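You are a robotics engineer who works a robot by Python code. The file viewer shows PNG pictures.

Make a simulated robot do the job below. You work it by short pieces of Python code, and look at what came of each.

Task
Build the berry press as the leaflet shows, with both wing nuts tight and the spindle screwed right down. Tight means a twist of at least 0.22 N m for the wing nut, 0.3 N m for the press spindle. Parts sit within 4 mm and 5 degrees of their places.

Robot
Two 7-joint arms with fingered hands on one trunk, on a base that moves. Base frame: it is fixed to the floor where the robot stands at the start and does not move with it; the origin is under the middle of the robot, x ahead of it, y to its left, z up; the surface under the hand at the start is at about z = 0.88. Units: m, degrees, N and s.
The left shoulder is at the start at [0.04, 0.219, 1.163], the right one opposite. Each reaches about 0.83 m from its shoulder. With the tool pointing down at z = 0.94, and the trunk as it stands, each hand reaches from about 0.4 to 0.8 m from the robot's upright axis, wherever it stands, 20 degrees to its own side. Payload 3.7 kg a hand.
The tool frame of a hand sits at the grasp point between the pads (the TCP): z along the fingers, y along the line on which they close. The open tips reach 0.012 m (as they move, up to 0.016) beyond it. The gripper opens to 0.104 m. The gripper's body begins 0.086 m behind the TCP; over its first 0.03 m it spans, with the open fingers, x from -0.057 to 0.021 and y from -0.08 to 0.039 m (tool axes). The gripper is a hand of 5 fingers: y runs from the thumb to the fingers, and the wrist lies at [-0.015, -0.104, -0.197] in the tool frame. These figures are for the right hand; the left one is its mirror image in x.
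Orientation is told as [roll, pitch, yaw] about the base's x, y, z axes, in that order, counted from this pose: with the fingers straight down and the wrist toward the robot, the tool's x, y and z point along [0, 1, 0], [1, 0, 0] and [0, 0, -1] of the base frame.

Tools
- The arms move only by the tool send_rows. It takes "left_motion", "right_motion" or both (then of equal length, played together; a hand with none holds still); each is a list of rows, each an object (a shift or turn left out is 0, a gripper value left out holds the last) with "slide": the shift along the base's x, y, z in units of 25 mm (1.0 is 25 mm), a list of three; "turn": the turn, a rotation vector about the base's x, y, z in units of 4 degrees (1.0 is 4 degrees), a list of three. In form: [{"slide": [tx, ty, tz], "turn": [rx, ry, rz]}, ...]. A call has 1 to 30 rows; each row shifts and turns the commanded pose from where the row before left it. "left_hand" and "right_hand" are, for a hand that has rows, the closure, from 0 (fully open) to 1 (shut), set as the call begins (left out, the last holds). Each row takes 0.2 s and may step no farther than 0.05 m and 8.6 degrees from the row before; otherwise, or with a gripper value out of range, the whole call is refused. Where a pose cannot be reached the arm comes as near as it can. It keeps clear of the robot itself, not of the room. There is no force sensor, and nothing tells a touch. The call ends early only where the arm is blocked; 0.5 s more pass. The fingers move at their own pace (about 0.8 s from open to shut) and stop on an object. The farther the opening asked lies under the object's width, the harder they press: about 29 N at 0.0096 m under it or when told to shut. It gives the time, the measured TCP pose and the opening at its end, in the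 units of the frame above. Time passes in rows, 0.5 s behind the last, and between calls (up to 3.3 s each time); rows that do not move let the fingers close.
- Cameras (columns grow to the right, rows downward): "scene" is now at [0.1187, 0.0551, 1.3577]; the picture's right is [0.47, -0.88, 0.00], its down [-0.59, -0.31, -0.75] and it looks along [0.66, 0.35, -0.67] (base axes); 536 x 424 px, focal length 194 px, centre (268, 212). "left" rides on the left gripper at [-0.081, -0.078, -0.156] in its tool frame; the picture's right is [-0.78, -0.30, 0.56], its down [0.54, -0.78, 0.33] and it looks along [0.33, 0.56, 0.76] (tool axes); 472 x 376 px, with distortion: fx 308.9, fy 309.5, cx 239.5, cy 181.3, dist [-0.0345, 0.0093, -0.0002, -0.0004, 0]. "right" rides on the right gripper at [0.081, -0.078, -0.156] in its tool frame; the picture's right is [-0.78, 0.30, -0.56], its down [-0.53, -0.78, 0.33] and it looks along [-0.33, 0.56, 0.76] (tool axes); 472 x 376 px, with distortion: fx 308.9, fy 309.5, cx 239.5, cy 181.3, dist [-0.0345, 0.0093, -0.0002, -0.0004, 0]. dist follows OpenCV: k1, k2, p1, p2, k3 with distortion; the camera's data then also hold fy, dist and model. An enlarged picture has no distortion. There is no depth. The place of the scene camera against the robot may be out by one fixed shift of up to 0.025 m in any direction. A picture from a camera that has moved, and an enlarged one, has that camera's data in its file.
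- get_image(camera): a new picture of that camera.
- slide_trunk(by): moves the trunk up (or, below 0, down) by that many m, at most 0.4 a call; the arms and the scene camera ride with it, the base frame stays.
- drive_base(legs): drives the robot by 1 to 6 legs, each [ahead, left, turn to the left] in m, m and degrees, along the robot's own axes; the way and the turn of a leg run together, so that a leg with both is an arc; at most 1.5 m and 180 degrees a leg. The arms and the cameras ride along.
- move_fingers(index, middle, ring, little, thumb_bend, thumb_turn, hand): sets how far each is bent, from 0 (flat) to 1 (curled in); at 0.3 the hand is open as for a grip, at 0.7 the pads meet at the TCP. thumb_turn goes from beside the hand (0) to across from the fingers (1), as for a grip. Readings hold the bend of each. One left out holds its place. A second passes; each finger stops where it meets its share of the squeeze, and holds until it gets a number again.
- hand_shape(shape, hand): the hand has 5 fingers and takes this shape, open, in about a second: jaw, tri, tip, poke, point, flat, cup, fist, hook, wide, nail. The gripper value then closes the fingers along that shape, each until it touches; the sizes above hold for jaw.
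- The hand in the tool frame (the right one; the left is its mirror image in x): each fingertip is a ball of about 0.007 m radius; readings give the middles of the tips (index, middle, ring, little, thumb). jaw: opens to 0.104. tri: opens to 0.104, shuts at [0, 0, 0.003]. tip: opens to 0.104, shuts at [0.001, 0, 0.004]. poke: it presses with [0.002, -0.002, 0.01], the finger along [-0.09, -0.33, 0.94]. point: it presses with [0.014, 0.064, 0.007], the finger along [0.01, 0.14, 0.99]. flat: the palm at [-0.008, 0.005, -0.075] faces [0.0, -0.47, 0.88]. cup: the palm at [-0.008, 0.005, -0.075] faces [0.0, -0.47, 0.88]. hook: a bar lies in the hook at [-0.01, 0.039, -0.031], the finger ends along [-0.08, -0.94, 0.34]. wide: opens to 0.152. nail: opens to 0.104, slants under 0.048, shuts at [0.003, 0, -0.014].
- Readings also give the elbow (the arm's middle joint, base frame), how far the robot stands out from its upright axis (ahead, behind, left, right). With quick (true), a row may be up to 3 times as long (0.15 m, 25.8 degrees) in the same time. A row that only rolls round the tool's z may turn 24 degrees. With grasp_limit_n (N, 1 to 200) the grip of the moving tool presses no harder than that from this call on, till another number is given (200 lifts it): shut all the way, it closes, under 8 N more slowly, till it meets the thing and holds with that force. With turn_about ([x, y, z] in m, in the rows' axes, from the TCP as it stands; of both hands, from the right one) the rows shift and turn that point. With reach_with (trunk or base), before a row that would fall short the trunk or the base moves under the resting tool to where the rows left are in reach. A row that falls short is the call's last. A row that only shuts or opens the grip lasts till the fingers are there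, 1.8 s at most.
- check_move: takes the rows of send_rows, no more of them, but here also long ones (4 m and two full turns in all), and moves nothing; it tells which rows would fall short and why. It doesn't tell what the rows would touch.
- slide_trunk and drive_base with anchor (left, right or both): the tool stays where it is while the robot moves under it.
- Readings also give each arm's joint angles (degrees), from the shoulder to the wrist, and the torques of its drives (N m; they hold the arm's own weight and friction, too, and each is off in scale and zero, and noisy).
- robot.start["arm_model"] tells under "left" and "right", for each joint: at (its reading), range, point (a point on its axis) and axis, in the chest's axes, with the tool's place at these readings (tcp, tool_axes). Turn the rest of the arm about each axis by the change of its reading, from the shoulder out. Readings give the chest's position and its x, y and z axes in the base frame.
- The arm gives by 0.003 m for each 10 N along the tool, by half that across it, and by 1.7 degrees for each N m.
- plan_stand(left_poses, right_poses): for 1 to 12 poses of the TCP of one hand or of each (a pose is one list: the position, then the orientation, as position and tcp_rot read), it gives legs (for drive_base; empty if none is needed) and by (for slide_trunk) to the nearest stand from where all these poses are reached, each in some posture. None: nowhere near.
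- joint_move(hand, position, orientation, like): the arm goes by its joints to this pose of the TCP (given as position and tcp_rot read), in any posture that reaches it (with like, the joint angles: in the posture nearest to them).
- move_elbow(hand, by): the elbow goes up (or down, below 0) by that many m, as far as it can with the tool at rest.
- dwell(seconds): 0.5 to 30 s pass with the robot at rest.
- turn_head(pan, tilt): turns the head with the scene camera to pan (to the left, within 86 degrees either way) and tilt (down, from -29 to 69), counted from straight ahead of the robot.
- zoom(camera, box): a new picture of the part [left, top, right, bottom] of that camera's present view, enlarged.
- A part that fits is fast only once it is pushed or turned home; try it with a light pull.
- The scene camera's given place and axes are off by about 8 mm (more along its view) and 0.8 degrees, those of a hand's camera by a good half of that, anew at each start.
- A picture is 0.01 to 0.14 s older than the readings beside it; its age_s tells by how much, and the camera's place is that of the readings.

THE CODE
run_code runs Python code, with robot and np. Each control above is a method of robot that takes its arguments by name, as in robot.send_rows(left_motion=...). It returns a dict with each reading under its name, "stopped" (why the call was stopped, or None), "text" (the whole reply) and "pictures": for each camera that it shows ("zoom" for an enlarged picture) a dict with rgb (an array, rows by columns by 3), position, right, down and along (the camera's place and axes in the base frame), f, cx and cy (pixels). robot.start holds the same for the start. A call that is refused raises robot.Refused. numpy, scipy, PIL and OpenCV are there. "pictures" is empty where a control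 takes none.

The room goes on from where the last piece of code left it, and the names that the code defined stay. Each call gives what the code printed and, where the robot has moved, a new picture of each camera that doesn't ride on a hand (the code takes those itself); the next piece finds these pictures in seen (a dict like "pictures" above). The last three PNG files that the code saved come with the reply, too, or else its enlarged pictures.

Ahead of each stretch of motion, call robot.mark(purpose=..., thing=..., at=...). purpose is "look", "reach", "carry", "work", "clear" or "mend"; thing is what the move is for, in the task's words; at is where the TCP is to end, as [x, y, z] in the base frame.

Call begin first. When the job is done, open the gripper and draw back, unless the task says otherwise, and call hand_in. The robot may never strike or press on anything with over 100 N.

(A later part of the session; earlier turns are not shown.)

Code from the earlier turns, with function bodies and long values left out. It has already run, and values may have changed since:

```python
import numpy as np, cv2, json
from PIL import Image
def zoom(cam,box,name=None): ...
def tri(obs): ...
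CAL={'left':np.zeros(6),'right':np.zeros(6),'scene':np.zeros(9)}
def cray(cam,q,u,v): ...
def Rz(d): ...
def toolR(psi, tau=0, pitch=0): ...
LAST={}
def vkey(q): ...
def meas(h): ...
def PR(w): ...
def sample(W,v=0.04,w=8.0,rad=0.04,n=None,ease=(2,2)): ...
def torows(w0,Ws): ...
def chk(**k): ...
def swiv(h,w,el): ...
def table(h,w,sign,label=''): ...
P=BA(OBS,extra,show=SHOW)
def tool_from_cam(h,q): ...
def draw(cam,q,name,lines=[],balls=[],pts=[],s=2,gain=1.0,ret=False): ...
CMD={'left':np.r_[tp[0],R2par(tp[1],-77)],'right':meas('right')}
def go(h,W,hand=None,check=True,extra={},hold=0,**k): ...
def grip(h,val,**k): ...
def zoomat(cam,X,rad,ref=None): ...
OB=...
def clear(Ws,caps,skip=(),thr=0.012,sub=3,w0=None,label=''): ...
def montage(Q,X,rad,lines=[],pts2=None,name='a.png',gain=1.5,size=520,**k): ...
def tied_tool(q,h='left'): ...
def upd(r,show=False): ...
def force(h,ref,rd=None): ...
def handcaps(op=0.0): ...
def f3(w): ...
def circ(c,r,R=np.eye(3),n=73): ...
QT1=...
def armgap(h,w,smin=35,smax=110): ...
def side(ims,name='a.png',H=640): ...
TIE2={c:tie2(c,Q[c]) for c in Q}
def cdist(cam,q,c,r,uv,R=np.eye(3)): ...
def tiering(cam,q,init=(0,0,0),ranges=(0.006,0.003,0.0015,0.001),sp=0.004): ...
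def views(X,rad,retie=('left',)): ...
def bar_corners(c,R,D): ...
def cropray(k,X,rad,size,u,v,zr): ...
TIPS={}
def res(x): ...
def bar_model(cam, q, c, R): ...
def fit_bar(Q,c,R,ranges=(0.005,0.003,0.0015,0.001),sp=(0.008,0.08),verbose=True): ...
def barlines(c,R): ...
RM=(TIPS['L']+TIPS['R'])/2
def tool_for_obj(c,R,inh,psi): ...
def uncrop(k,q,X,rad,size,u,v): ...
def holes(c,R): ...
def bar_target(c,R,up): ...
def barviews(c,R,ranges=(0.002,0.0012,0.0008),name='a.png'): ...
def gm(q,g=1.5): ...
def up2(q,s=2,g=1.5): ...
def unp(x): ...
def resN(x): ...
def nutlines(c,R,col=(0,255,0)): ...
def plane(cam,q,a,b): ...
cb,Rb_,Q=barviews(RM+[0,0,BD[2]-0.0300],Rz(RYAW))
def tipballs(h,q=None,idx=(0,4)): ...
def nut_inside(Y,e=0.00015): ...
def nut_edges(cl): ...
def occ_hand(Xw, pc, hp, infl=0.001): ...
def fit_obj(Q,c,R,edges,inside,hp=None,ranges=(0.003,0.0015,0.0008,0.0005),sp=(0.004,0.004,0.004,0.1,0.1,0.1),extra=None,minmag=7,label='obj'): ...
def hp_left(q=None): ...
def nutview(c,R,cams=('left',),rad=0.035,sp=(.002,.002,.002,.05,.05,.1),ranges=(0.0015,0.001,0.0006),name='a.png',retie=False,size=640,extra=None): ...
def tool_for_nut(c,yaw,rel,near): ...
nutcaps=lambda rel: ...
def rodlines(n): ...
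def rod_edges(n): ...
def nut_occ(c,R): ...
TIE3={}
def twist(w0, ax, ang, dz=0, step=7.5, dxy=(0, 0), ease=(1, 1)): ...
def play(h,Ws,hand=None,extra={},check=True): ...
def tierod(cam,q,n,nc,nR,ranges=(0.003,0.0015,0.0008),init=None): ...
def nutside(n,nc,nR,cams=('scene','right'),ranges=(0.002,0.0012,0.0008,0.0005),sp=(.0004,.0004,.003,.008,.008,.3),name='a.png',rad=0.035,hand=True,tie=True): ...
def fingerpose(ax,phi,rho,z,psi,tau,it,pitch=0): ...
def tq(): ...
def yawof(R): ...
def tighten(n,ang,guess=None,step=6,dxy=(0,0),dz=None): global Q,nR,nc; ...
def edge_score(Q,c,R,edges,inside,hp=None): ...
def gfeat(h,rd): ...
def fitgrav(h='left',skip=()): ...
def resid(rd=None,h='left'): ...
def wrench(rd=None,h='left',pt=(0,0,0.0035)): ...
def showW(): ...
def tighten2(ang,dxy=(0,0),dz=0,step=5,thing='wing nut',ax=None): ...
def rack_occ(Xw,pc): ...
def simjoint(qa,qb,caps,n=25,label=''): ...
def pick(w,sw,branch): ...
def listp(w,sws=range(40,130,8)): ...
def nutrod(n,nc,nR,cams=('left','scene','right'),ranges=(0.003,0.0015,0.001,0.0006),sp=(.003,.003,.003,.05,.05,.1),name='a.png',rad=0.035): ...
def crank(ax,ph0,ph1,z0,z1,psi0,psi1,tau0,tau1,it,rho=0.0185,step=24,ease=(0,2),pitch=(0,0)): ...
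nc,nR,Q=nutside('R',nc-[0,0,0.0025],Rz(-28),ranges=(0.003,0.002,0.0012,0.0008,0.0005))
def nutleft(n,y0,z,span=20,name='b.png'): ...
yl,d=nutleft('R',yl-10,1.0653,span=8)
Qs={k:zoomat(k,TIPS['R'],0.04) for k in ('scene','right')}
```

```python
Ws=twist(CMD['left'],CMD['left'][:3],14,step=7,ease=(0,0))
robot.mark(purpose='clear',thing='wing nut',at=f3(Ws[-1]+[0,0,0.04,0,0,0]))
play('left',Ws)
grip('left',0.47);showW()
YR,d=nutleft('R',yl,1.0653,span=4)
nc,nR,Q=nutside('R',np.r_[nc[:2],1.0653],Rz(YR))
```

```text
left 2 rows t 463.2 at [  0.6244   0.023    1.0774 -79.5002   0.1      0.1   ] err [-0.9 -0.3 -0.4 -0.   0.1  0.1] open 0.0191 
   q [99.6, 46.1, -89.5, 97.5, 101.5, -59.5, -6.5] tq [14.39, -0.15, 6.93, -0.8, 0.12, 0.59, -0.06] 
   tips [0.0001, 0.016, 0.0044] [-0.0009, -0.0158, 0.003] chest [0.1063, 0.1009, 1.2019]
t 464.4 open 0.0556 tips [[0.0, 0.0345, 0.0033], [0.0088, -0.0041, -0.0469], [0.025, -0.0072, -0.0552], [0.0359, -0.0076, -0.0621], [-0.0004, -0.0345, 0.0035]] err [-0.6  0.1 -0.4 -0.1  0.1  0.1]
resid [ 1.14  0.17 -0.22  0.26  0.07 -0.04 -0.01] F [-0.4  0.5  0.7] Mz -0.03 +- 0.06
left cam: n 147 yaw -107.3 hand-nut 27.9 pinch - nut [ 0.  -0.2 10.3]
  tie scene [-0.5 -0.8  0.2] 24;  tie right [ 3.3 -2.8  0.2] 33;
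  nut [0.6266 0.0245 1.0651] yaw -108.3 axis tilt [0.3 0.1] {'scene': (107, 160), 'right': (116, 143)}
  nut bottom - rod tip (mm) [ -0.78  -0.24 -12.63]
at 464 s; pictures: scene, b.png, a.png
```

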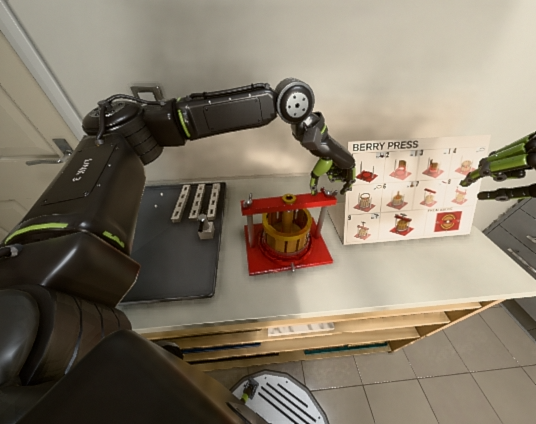

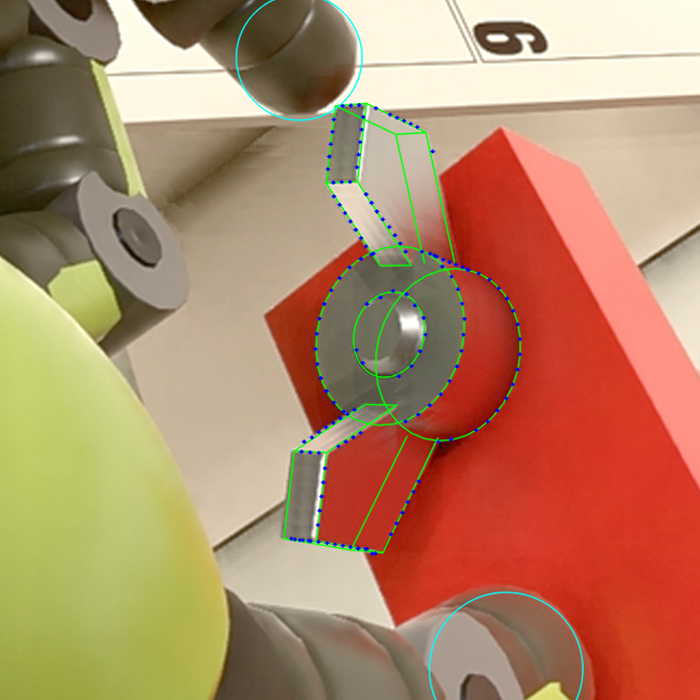

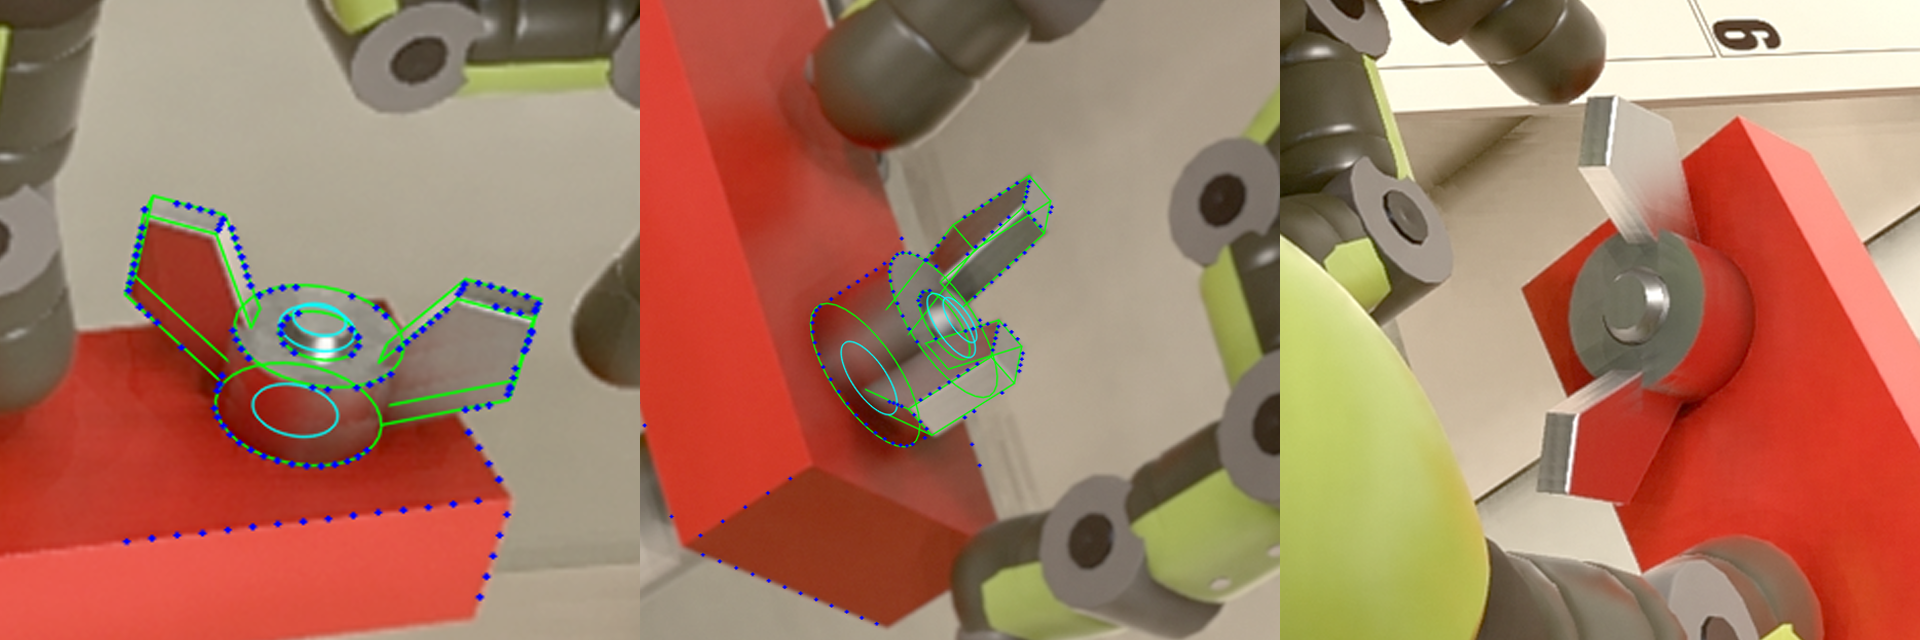

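```python
OB['nutR']=('cyl',np.r_[TIPS['R'][:2],1.07],0.0212,1.065,1.0875)
SP=np.r_[P['sp'][:2],0.965]
qs=zoomat('scene',SP-[0,0,0.03],0.05);CAL[vkey(qs)]=np.r_[TIE2['scene'],0,0,0]
Image.fromarray(np.hstack([up2(QT1['sp'],2,1.5),cv2.resize(gm(qs,1.5),(951,752),interpolation=cv2.INTER_CUBIC)])).save('a.png')
L1=zoom('scene',[340,205,400,252]);
qb_=zoomat('scene',np.r_[RM[:2],1.07],0.03);qr_=zoomat('right',np.r_[RM[:2],1.06],0.03)
side([L1['rgb'],gm(qb_,1.3),gm(qr_,1.6)],'b.png',500)
print(qs['rgb'].shape)
```

```text
(424, 536, 3)
at 464 s; pictures: a.png, b.png
```

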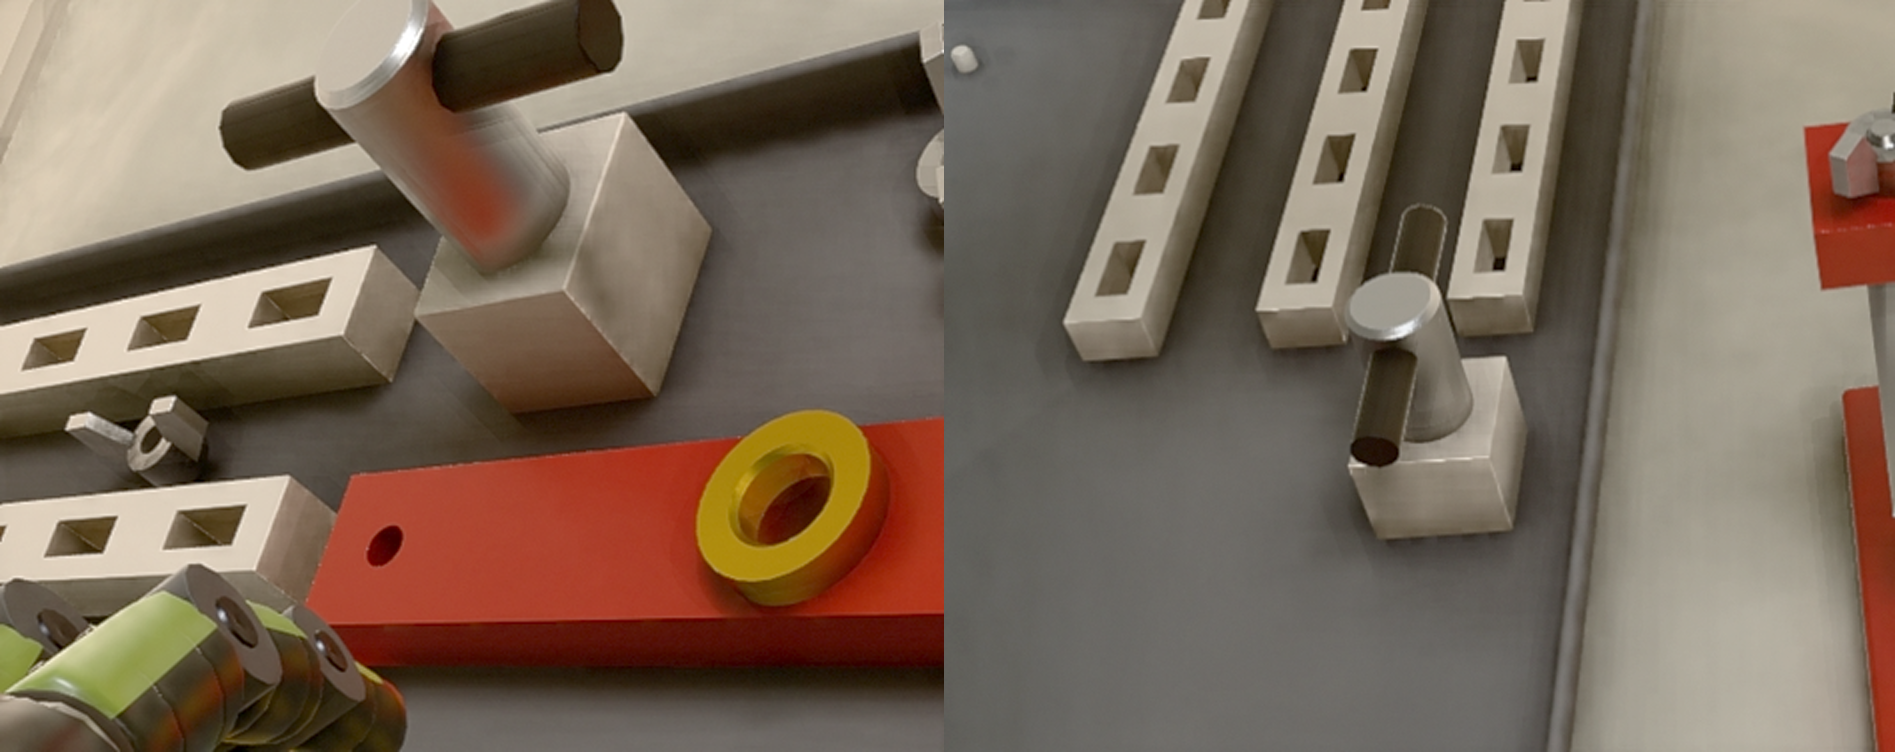

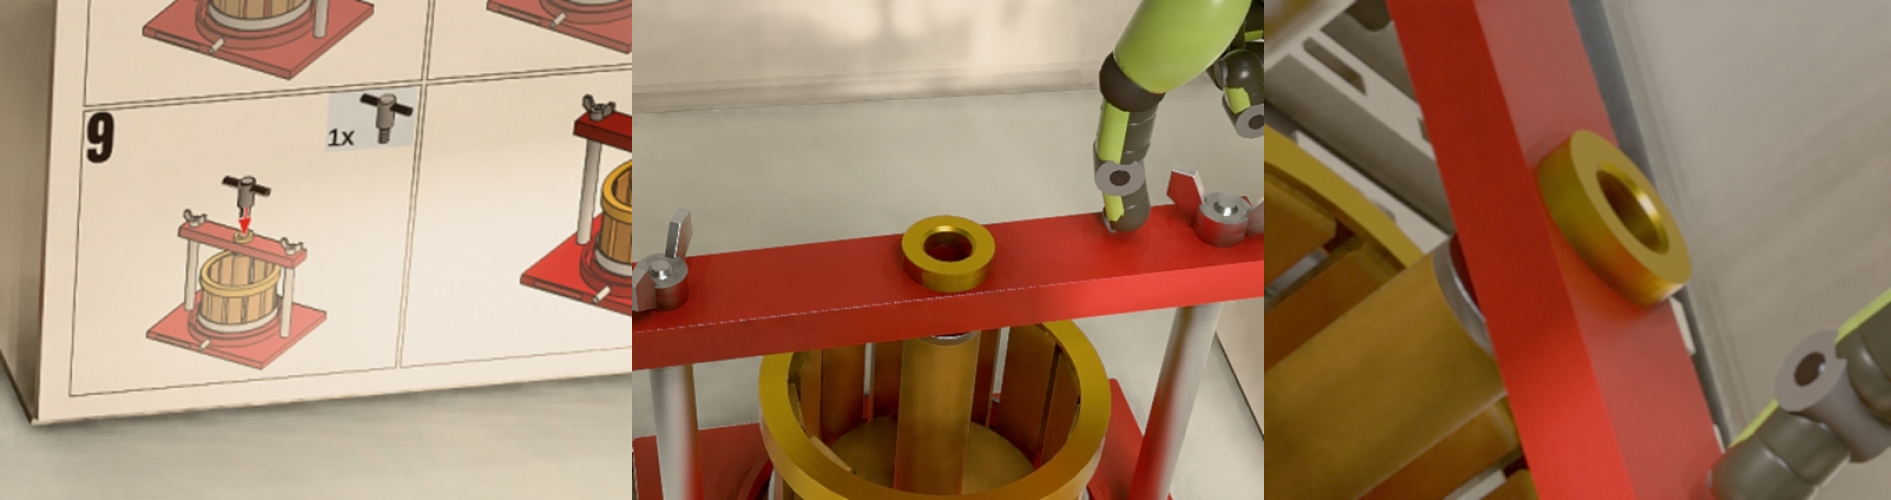

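```python
ql=QT1['sp'];s_=951/536
def T2(a,b):
    X,e=tri([cray('left',ql,(a[0]+.5)/2,(a[1]+.5)/2),cray('scene',qs,(b[0]-944+.5)/s_,(b[1]+.5)/s_)]);return X,e
for nm,a,b in (('handle near',(600,32),(1375,450)),('block top nl',(565,291),(1350,460)),('block top nr',(624,113),(1490,456)),('block bot nl',(657,396),(1378,538)),('block bot nr',(711,230),(1510,528)),('top',(372,38),(1394,300))):
    X,e=T2(a,b);print(nm,np.round(X,4),np.round(np.array(e)*1e3,1))
SD=dict(R=.012,H=.044,hz=.033,hr=.006,hl=.04,sr=.008,sl=.030,ch=.0015)
def splines(c,R,col=(0,255,0),shank=True):
    L=[];C=lambda r,z:[c+R@[r*np.cos(a),r*np.sin(a),z] for a in np.linspace(0,2*np.pi,41)]
    for r,z in ((SD['R'],SD['ch']),(SD['R'],SD['H']-SD['ch']),(SD['R']-SD['ch'],SD['H']))+(((SD['sr'],-SD['sl']+.0015),(SD['sr']-.0015,-SD['sl']),(SD['sr'],0)) if shank else ()): L.append((C(r,z),col))
    for s in (1,-1): L.append(([c+R@[s*SD['hl'],SD['hr']*np.cos(a),SD['hz']+SD['hr']*np.sin(a)] for a in np.linspace(0,2*np.pi,25)],col))
    return L
sc=np.array([0.6004,0.3707,0.9215]);sR=Rz(13)
side([draw('left',ql,None,lines=splines(sc,sR,shank=False),gain=1.5,ret=True),draw('scene',qs,None,lines=splines(sc,sR,shank=False),gain=1.5,ret=True)],'a.png',752)
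```

```text
handle near [0.5579 0.3617 0.9542] [0.2 0.2]
block top nl [0.5786 0.3866 0.92  ] [0.9 0.9]
block top nr [0.587  0.348  0.9199] [0.1 0.1]
block bot nl [0.5775 0.3865 0.8869] [0. 0.]
block bot nr [0.5861 0.3485 0.8875] [0.1 0.1]
top [0.6012 0.3708 0.9655] [0.7 0.7]
at 464 s; pictures: a.png
```

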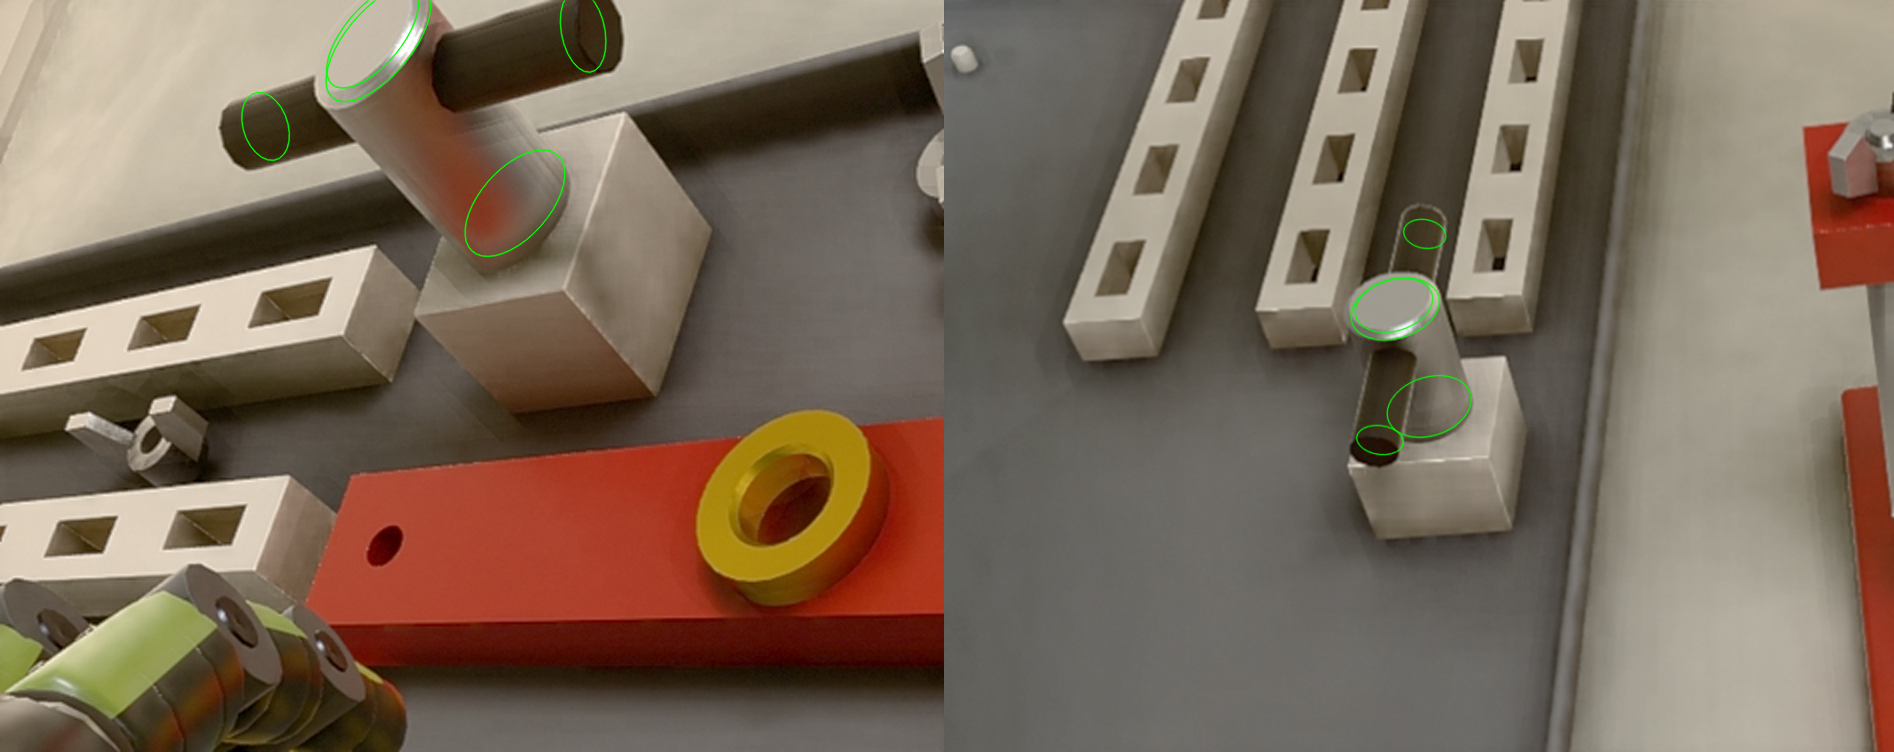

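```python
SD.update(R=.013,H=.045,hz=.034,hr=.0063,hl=.045)
sc=np.array([0.6012,0.3715,0.920])
GSp=np.r_[sc[:2]+[0.0005,0],0.965-0.015+0.0035,-77,0,0]
table('left',GSp,-1,'grasp')
BU=np.r_[RM[:2],1.072]
for psi in (30,0,-30,-60,-90,-120,-150): table('left',np.r_[RM[:2],1.115,psi,0,0],-1,f'bush {psi}')
w0=CMD['left'].copy();HS=GSp+[0,0,0.034,0,0,0]
Wa=[w0+[0,0,0.055,0,0,0],np.r_[0.60,0.30,1.135,-77,0,0],np.r_[GSp[:2],1.06,-77,0,0],HS]
Ws=sample([w0]+Wa,v=0.04,w=7.5,rad=[0.03,0.05,0.04],ease=(1,3));print(len(Ws))
clear(Ws,handcaps(0.028),w0=w0,thr=0.03,label='reach')
back=[GSp,GSp+[0,0,0.05,0,0,0],np.r_[0.60,0.33,1.16,-60,0,0],np.r_[0.597,0.2,1.17,-35,0,0],np.r_[RM[:2],1.15,-25,0,0],np.r_[RM[:2],1.115,-25,0,0]]+[np.r_[RM[:2],1.115,p,0,0] for p in (-60,-90,-120,-60,0)]
print(chk(left_motion=torows(w0,list(Ws)+back))[:600]);print([armgap('left',GSp,a-3,a+3) for a in (40,50,60,70)])
```

```text
grasp            .   .   5  17  29  40  11   .   .   .   .   .   3 |   .   .   .   .   .   .  23  36  19   .   .  11   2
bush 30          .   .   .   .   .   .   .   9  22  12   0   .   . |   .   .   .   .   .   .   .   5   1   .   .   .   .
bush 0           .   .   .   .   .   3  16  21  19   4   .   .   . |   .   .   .   .   .   .   .  12  10   1   .   .   .
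bush -30         .   .   .   1  13  21  21  21   7   .   .   .   . |   .   .   .   .   .   .   .  21  15   5   .   .   .
bush -60         .   .   1  13  26  28  28  22   0   .   .   .   . |   .   .   .   .   .   .   1  24  18   7   .   .   .
bush -90         .   .   2  15  27  39  40  23   2   .   .   .   . |   .   .   .   .   .   .   .  19  16   .   .   .   .
bush -120        .   .   .   5  15  25  32  20   7   .   .   .   . |   .   .   .   .   .   .   .   9   7   .   .   .   .
bush -150        .   .   .   .   .   8  15  18   7   .   .   .   . |   .   .   .   .   .   .   .   2   4   .   .   .   .
15
reach near (mm,row,part): {'rodR': (26.2, 0.0, 4.0), 'spindle': (21.0, 15.0, 2.0), 'bar': (0.6, 0.0, 12.0), 'nutR': (8.6, 0.0, 2.0)}
every row is in reach
left fingertips at the last pose, as now bent (base frame): [[0.632, 0.12, 1.111], [0.593, 0.129, 1.162], [0.59, 0.145, 1.17], [0.589, 0.156, 1.177], [0.562, 0.12, 1.112]]
[(13, (0.052, 'table', 37)), (21, (0.078, 'table', 47)), (29, (0.108, 'table', 57)), (37, (0.142, 'table', 67))]
at 464 s; pictures: scene
```

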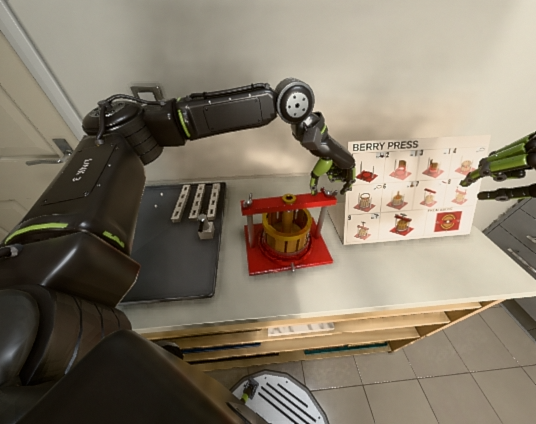

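```python
robot.mark(purpose='reach',thing='press spindle',at=f3(GSp))
go('left',Wa,hand=0.60,v=0.04,w=7.5,rad=[0.03,0.05,0.04],ease=(1,3));print('swivel',swiv('left',CMD['left'],np.array([LAST['left_elbow']])))
def sp_inside(Y,e=0.0002):
    r=np.hypot(Y[...,0],Y[...,1]);z=Y[...,2]
    return ((r<SD['R']-e)&(z>e)&(z<SD['H']-e)&(r+z<SD['R']+SD['H']-SD['ch']-e))|((np.hypot(Y[...,1],z-SD['hz'])<SD['hr']-e-.0003)&(np.abs(Y[...,0])<SD['hl']-e))|((r<SD['sr']-e)&(z<=e)&(z>-SD['sl']+e))
def sp_edges_f(shank=False,zmin=None):
    def edges(cl):
        X=[];T=[]
        def seg(a,b,st=0.0015):
            a,b=np.array(a,float),np.array(b,float);L=np.linalg.norm(b-a);n=max(1,int(L/st))
            for s in (np.arange(n)+.5)/n*0.9+0.05: X.append(a+(b-a)*s);T.append((b-a)/L)
        a0=np.arctan2(cl[1],cl[0])
        def arc(r,z,lo,hi,n):
            for a in a0+np.linspace(lo,hi,n): X.append([r*np.cos(a),r*np.sin(a),z]);T.append([-np.sin(a),np.cos(a),0])
        def sil(r,z0,z1):
            da=np.arccos(r/np.hypot(*cl[:2]))
            for a in (a0+da,a0-da): seg([r*np.cos(a),r*np.sin(a),z0],[r*np.cos(a),r*np.sin(a),z1])
        sil(SD['R'],.002,SD['H']-.002);arc(SD['R']-SD['ch'],SD['H'],-1.3,1.3,14)
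        el=np.arctan2(cl[2]-SD['H'],np.hypot(*cl[:2]))
        if el>np.pi/4: arc(SD['R'],SD['H']-SD['ch'],np.pi-1.3,np.pi+1.3,16)
        else: arc(SD['R']-SD['ch'],SD['H'],np.pi-1.3,np.pi+1.3,16)
        if shank: sil(SD['sr'],-SD['sl']+.002 if zmin is None else zmin,-.001)
        b0=np.arctan2(cl[2]-SD['hz'],cl[1]);db=np.arccos(min(1,SD['hr']/np.hypot(cl[1],cl[2]-SD['hz'])))
        for s in (1,-1):
            for b in (b0+db,b0-db): seg([s*.014,SD['hr']*np.cos(b),SD['hz']+SD['hr']*np.sin(b)],[s*(SD['hl']-.001),SD['hr']*np.cos(b),SD['hz']+SD['hr']*np.sin(b)],.002)
            bs=b0+np.linspace(-1.1,1.1,7)+(np.pi if s*cl[0]>SD['hl'] else 0)
            for b in bs: X.append([s*SD['hl'],SD['hr']*np.cos(b),SD['hz']+SD['hr']*np.sin(b)]);T.append([0,-np.sin(b),np.cos(b)])
        return np.array(X),np.array(T)
    return edges
def spview(c,R,cams=('left','scene'),shank=False,rad=0.065,sp=(.003,.003,.003,.01,.01,.1),ranges=(0.003,0.002,0.001,0.0006),name='a.png',size=800):
    X0=c+R@[0,0,0.015];Q={k:zoomat(k,X0,rad) for k in cams}
    for k in cams: CAL[vkey(Q[k])]=np.r_[TIE2[k],0,0,0] if k!='left' else np.zeros(6)
    c,R,P2=fit_obj({'left':Q['left']},c,R,sp_edges_f(shank),sp_inside,hp_left(Q['left']),ranges=ranges,sp=sp,label='spindle')
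    pt,Rt=tied_tool(Q['left']);d=pt+Rt@np.mean([LAST['left_fingertips'][0],LAST['left_fingertips'][4]],0)-(c+R@[0,0,SD['H']])
    print('  in tool',np.round(Rt.T@(c-pt)*1e3,1),'axis',np.round(Rt.T@R[:,2],3),'pinch-top',np.round(d*1e3,1))
    montage(Q,X0,rad,lines=splines(c,R,shank=shank),pts2=P2,balls=tipballs('left',Q['left']),size=size,name=name);return c,R,Q,d
sc1,sR1,Q,d=spview(sc-[0.001,0,0.001],Rz(13))
```

```text
left 15 rows t 468.4 at [  0.6028   0.3713   0.9877 -76.7998   0.1     -0.1   ] err mm/deg [ 1.1 -0.2  0.2  0.2  0.1 -0.1] open 0.0419 
   q [90.3, 97.3, -92.9, 102.8, 119.7, -64.9, -57.0] el [0.3239, 0.5914, 1.2008] tq [4.93, -0.12, 6.39, 0.81, 0.57, 0.45, 0.09]
swivel [92.1335]
  spindle [0.6004 0.3711 0.919 ] yaw 12.5 axis tilt [ 1.3 -0.4] {'left': (109, 122)}
  in tool [-2.6 -0.6 67.9] axis [ 0.019  0.016 -1.   ] pinch-top [ 1.9  0.8 19.4]
at 468 s; pictures: scene, a.png
```

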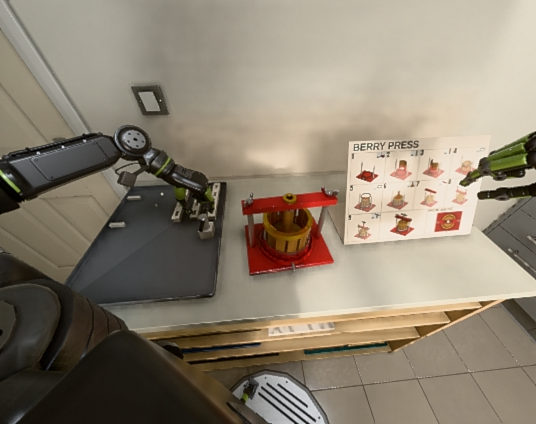

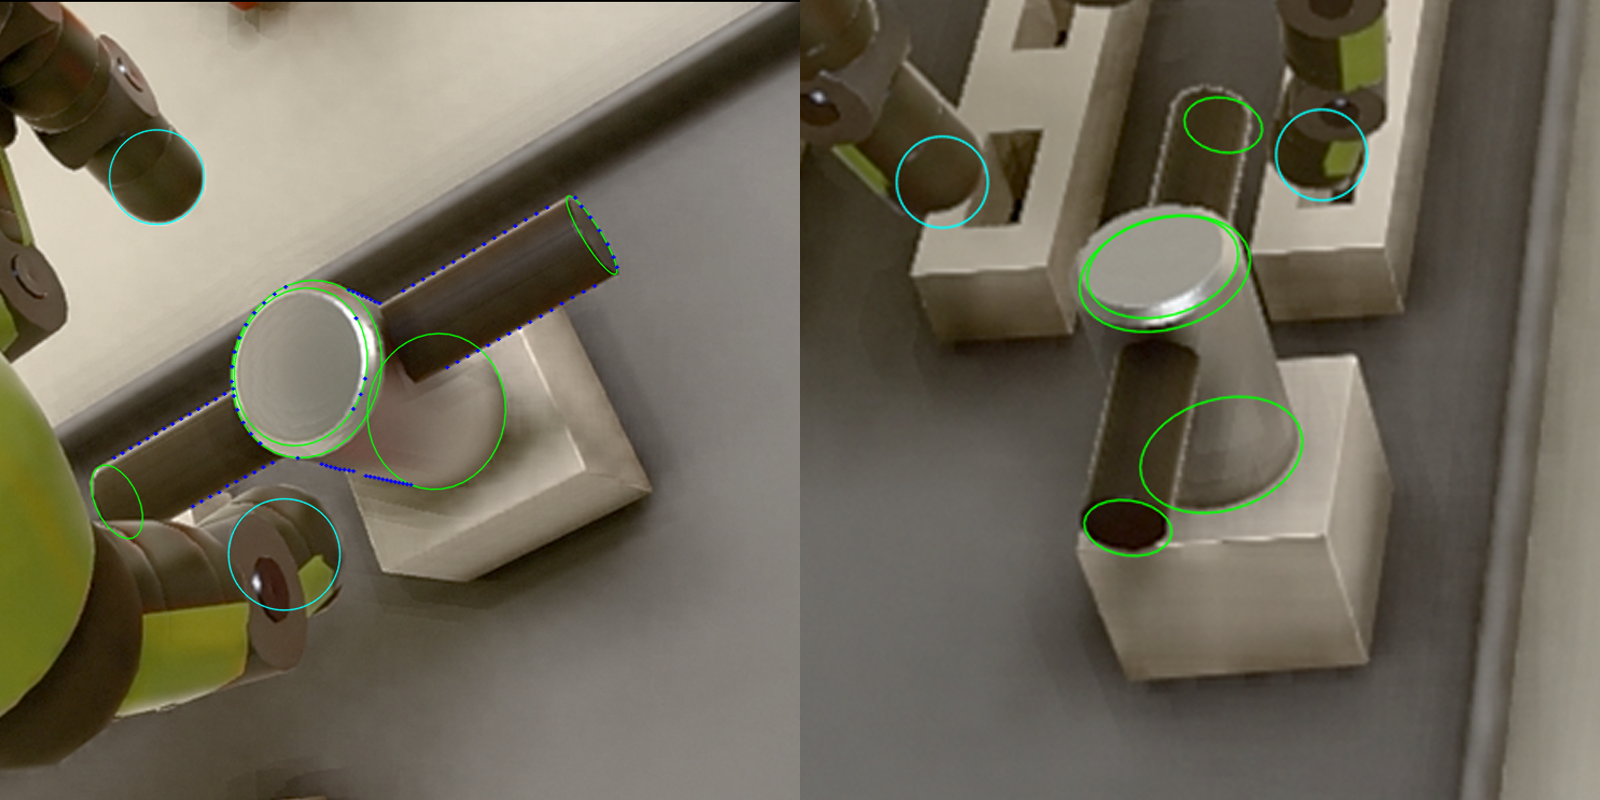

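```python
w0=CMD['left'].copy();GS_=w0+[-0.0022,-0.0005,-0.0194-0.015,-0.3,0,0]
robot.mark(purpose='reach',thing='press spindle',at=f3(GS_))
go('left',[GS_+[0,0,0.02,0,0,0],GS_],v=0.01,rad=0.01,ease=(1,1))
sc1,sR1,Q,d=spview(sc1,Rz(12.7),sp=(.003,.003,.003,.004,.004,.1))
```

```text
left 5 rows t 469.7 at [  0.6      0.3707   0.9522 -77.3993   0.4     -0.1   ] err mm/deg [ 0.5 -0.3 -0.9 -0.1  0.4 -0.1] open 0.0419 
   q [87.0, 96.6, -96.4, 102.2, 120.7, -59.3, -61.3] el [0.3231, 0.5894, 1.2021] tq [4.99, 1.49, 6.79, 0.26, 0.71, 0.46, 0.06]
  spindle [0.5999 0.3709 0.9211] yaw 13.0 axis tilt [ 0.3 -0.2] {'left': (76, 107)}
  in tool [-0.1 -0.6 33. ] axis [-0.002  0.004 -1.   ] pinch-top [  0.4  -0.  -15.4]
at 470 s; pictures: scene, a.png
```

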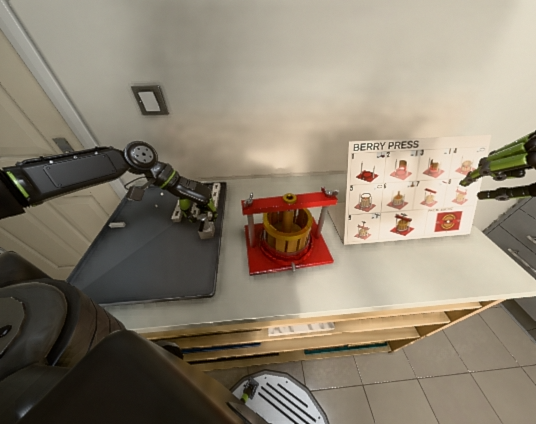

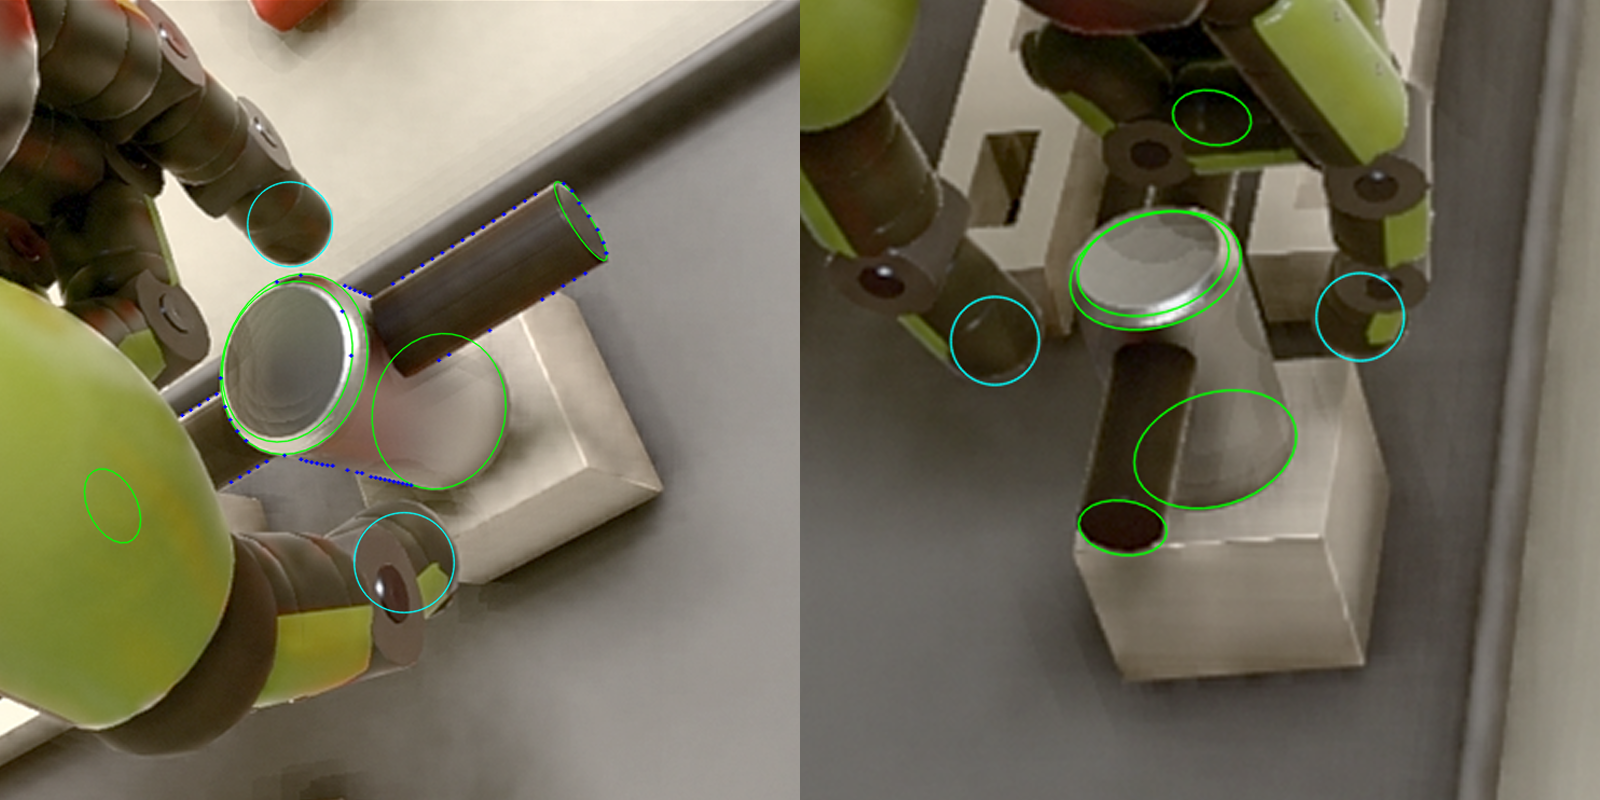

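```python
ref=dict(LAST)
grip('left',1.0,grasp_limit_n=12)
w0=CMD['left'].copy()
robot.mark(purpose='carry',thing='press spindle',at=[0.597,0.12,1.14])
go('left',[w0+[0,0,0.018,0,0,0]],v=0.005,ease=(1,0));print('F',np.round(force('left',ref),1),LAST['left_fingertips'])
sc2,sR2,Q,d=spview(sc1+[0,0,0.017],sR1,sp=(.003,.003,.003,.03,.03,.1))
```

```text
t 471.4 open 0.0215 tips [[-0.001, 0.0155, 0.0039], [0.0094, -0.0036, -0.052], [0.0251, -0.0071, -0.0597], [0.0359, -0.0068, -0.0659], [-0.0004, -0.0199, 0.0027]] err [ 0.6 -0.4 -0.8  0.   0.2 -0. ]
left 5 rows t 472.8 at [  0.5996   0.3718   0.9707 -77.2      0.2     -0.    ] err mm/deg [ 0.1  0.8 -0.4  0.1  0.2 -0. ] open 0.021 
   q [88.0, 97.3, -93.8, 103.0, 120.3, -62.2, -59.1] el [0.3189, 0.5926, 1.2008] tq [6.04, 1.15, 7.18, 0.45, 0.75, 0.39, 0.08]
F [-0.4  0.4  1.5] [[-0.001, 0.0155, 0.0039], [0.0077, -0.0029, -0.0585], [0.0248, -0.0043, -0.0661], [0.0366, -0.0069, -0.071], [-0.0004, -0.0199, 0.0027]]
  spindle [0.5996 0.3738 0.9375] yaw 12.6 axis tilt [-1.4 -3.6] {'left': (58, 84)}
  in tool [ 1.6 -3.3 34.9] axis [-0.041  0.058 -0.997] pinch-top [ -0.8   1.4 -13.3]
at 473 s; pictures: scene, a.png
```

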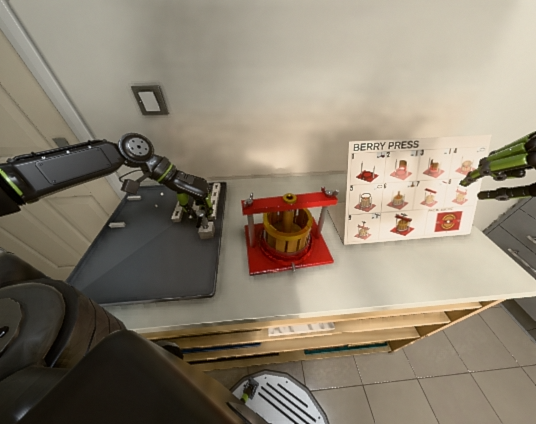

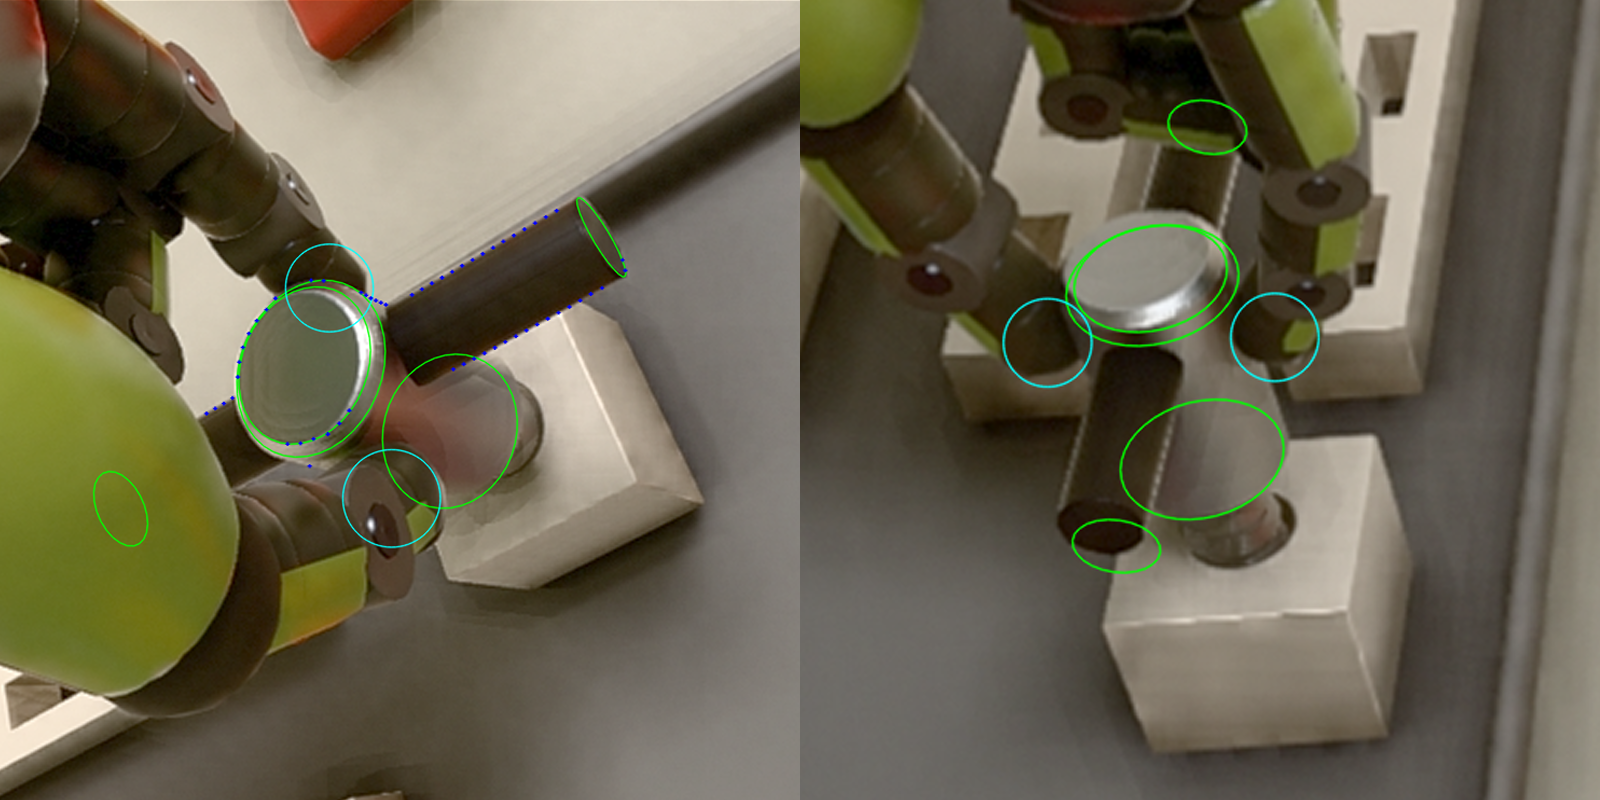

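```python
w0=CMD['left'].copy()
robot.mark(purpose='carry',thing='press spindle',at=[0.597,0.12,1.14])
go('left',[w0+[0.0003,-0.0015,0.012,0,0,0],w0+[0.0003,-0.0015,0.05,0,0,0]],v=0.009,rad=0.005,ease=(1,0));print('F',np.round(force('left',ref),1),LAST['left_fingertips'])
def spfit(c,R,cams=('left','scene'),shank=True,rad=0.065,sp=(.003,.003,.003,.05,.05,.1),ranges=(0.003,0.002,0.001,0.0006),name='a.png',size=800,Q=None,zmin=None,X0=None,lines=[]):
    X0=c+R@[0,0,0.008] if X0 is None else X0
    if Q is None:
        Q={k:zoomat(k,X0,rad) for k in cams}
        for k in cams: CAL[vkey(Q[k])]=np.r_[TIE2[k],0,0,0] if k!='left' else np.r_[CMD['left'][:3]-tool_from_cam('left',Q[k])[0],0,0,0]
    c,R,P2=fit_obj(Q,c,R,sp_edges_f(shank,zmin),sp_inside,hp_left(Q.get('left')),ranges=ranges,sp=sp,label='spindle')
    if 'left' in Q:
        pt,Rt=tied_tool(Q['left']);print('  in tool',np.round(Rt.T@(c-pt)*1e3,1),'axis',np.round(Rt.T@R[:,2],3))
    montage(Q,X0,rad,lines=splines(c,R,shank=shank)+lines,pts2=P2,size=size,name=name);return c,R,Q
sc3,sR3,Q=spfit(np.r_[0.6005,0.3712,0.920+0.0675],Rz(12.7))
```

```text
left 7 rows t 474.7 at [  0.5989   0.3694   1.0216 -77.3      0.2     -0.    ] err mm/deg [-0.9 -0.1  0.5  0.   0.2 -0. ] open 0.0212 
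   q [90.8, 97.2, -87.1, 103.2, 119.9, -70.2, -53.6] el [0.3212, 0.5924, 1.2035] tq [5.4, -0.08, 7.02, -0.37, 0.93, 0.47, 0.02]
F [-0.1 -0.6  0.7] [[-0.001, 0.0155, 0.0039], [0.0077, -0.0029, -0.0585], [0.0248, -0.0043, -0.0661], [0.0366, -0.0069, -0.071], [-0.0009, -0.0197, 0.0034]]
  spindle [0.6014 0.372  0.9876] yaw 13.7 axis tilt [ 0.4 -0.1] {'left': (40, 60), 'scene': (74, 122)}
  in tool [ 2.3 -2.1 33.5] axis [ 0.001  0.006 -1.   ]
at 475 s; pictures: scene, a.png
```

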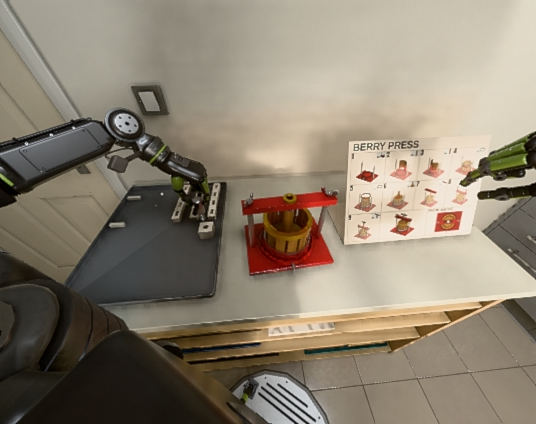

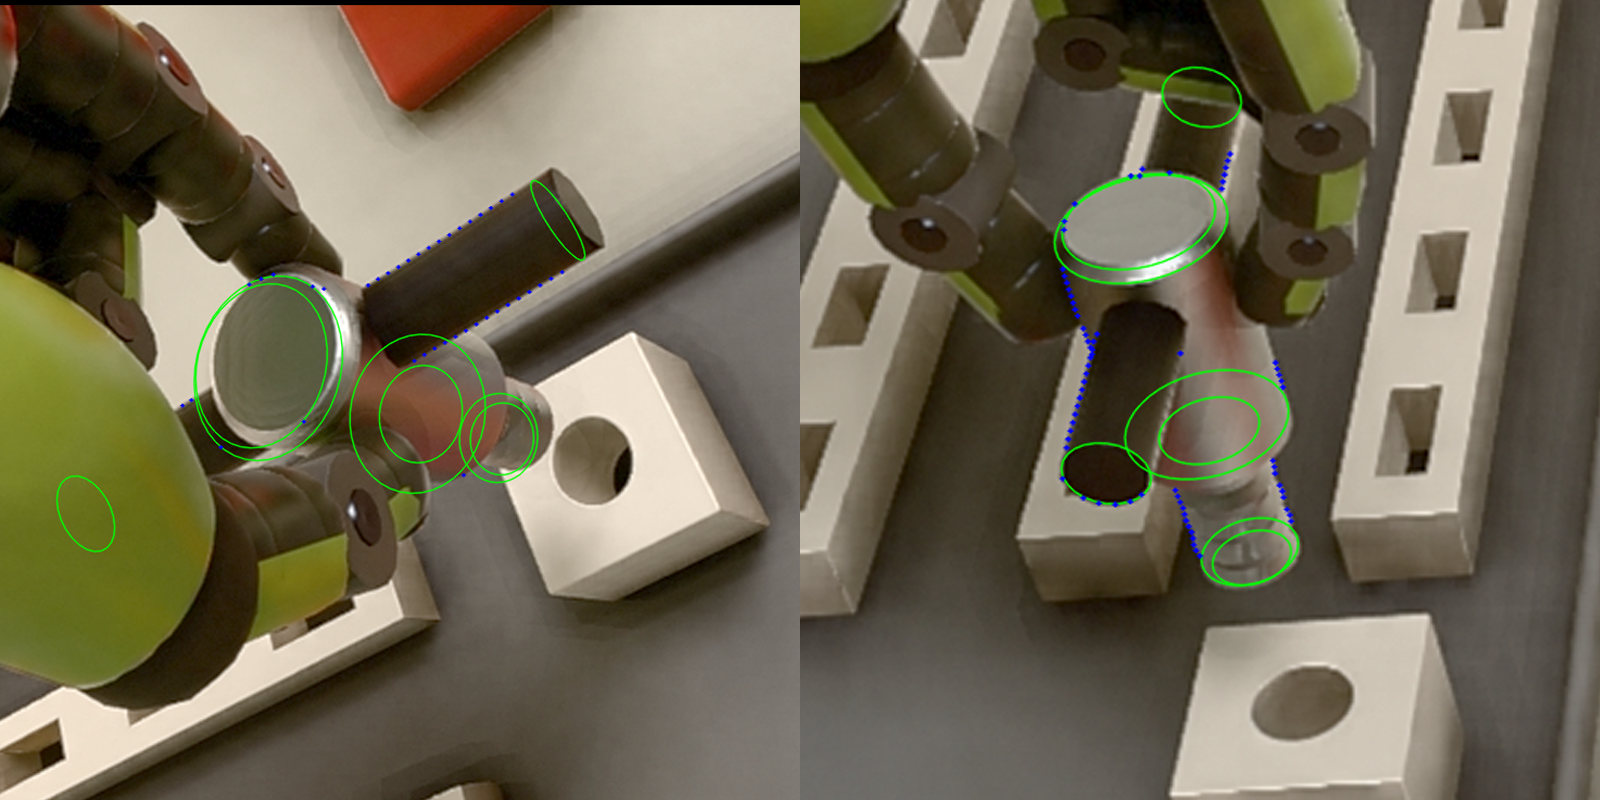

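```python
del OB['spindle'],OB['handle']
SREL=(np.array([0.0,-0.0022,0.0335]),np.array([[1.,0,0],[0,-1,0],[0,0,-1]]))
spcaps=[((0,-.0022,0),(0,-.0022,.022),.013),((0,-.0022,.03),(0,-.0022,.056),.008),((-.04,-.0022,0),(.04,-.0022,0),.007)]
PS0=-40
R=toolR(PS0,0,0);wh=np.r_[BU+[-0.001,-0.001,0.007+0.030]-R@SREL[0],PS0,0,0];print(wh)
w0=CMD['left'].copy()
Wa=[np.r_[0.602,0.35,1.15,-70,0,0],np.r_[0.60,0.23,1.19,-52,0,0],wh+[0,0.004,0.035,0,0,0],wh]
Ws=sample([w0]+Wa,v=0.028,w=7,rad=[0.05,0.05,0.025],ease=(2,3));print(len(Ws))
clear(Ws,handcaps(0.011)+spcaps,w0=w0,thr=0.03,label='carry')
print(chk(left_motion=torows(w0,list(Ws)+[wh+[0,0,-0.03,a,0,0] for a in (0,-30,-60,-95,-50,0,40)]))[:300])
robot.mark(purpose='carry',thing='press spindle',at=f3(wh))
go('left',Wa,v=0.028,w=7,rad=[0.05,0.05,0.025],ease=(2,3));print('swivel',swiv('left',CMD['left'],np.array([LAST['left_elbow']])))
Q={k:zoomat(k,BU+[0,0,0.025],0.06) for k in ('left','scene','right')}
for k in ('scene','right'): CAL[vkey(Q[k])]=np.r_[TIE2[k],0,0,0]
CAL[vkey(Q['left'])]=np.zeros(6)
p,R=PR(CMD['left']);sc,sR=p+R@SREL[0]+[0.001,0.001,0],R@SREL[1]
bushlines=[(circ(BU,0.016),(0,255,255)),(circ(BU,0.0085),(0,255,255)),(circ(BU-[0,0,.0068],0.016),(0,255,255))]
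montage(Q,BU+[0,0,0.025],0.06,lines=splines(sc,sR)+bushlines,size=640)
```

```text
[  0.5979   0.1174   1.1425 -40.       0.       0.    ]
17
carry near (mm,row,part): {'bar': (13.3, 17.0, 21.0), 'bush': (6.5, 17.0, 21.0)}
every row is in reach
left fingertips at the last pose, as now bent (base frame): [[0.612, 0.116, 1.108], [0.594, 0.125, 1.17], [0.593, 0.142, 1.178], [0.591, 0.154, 1.183], [0.577, 0.116, 1.109]]
left 17 rows t 479.3 at [  0.5977   0.1157   1.1417 -39.7002  -0.1     -0.1   ] err mm/deg [-0.2 -1.7 -0.8  0.3 -0.1 -0.1] open 0.0208 
   q [103.4, 59.3, -77.1, 118.8, 82.6, -80.8, 43.4] el [0.4796, 0.4704, 1.245] tq [11.89, -0.88, 7.01, -1.46, -0.56, 0.69, 0.04]
swivel [81.6716]
at 479 s; pictures: scene, a.png
```

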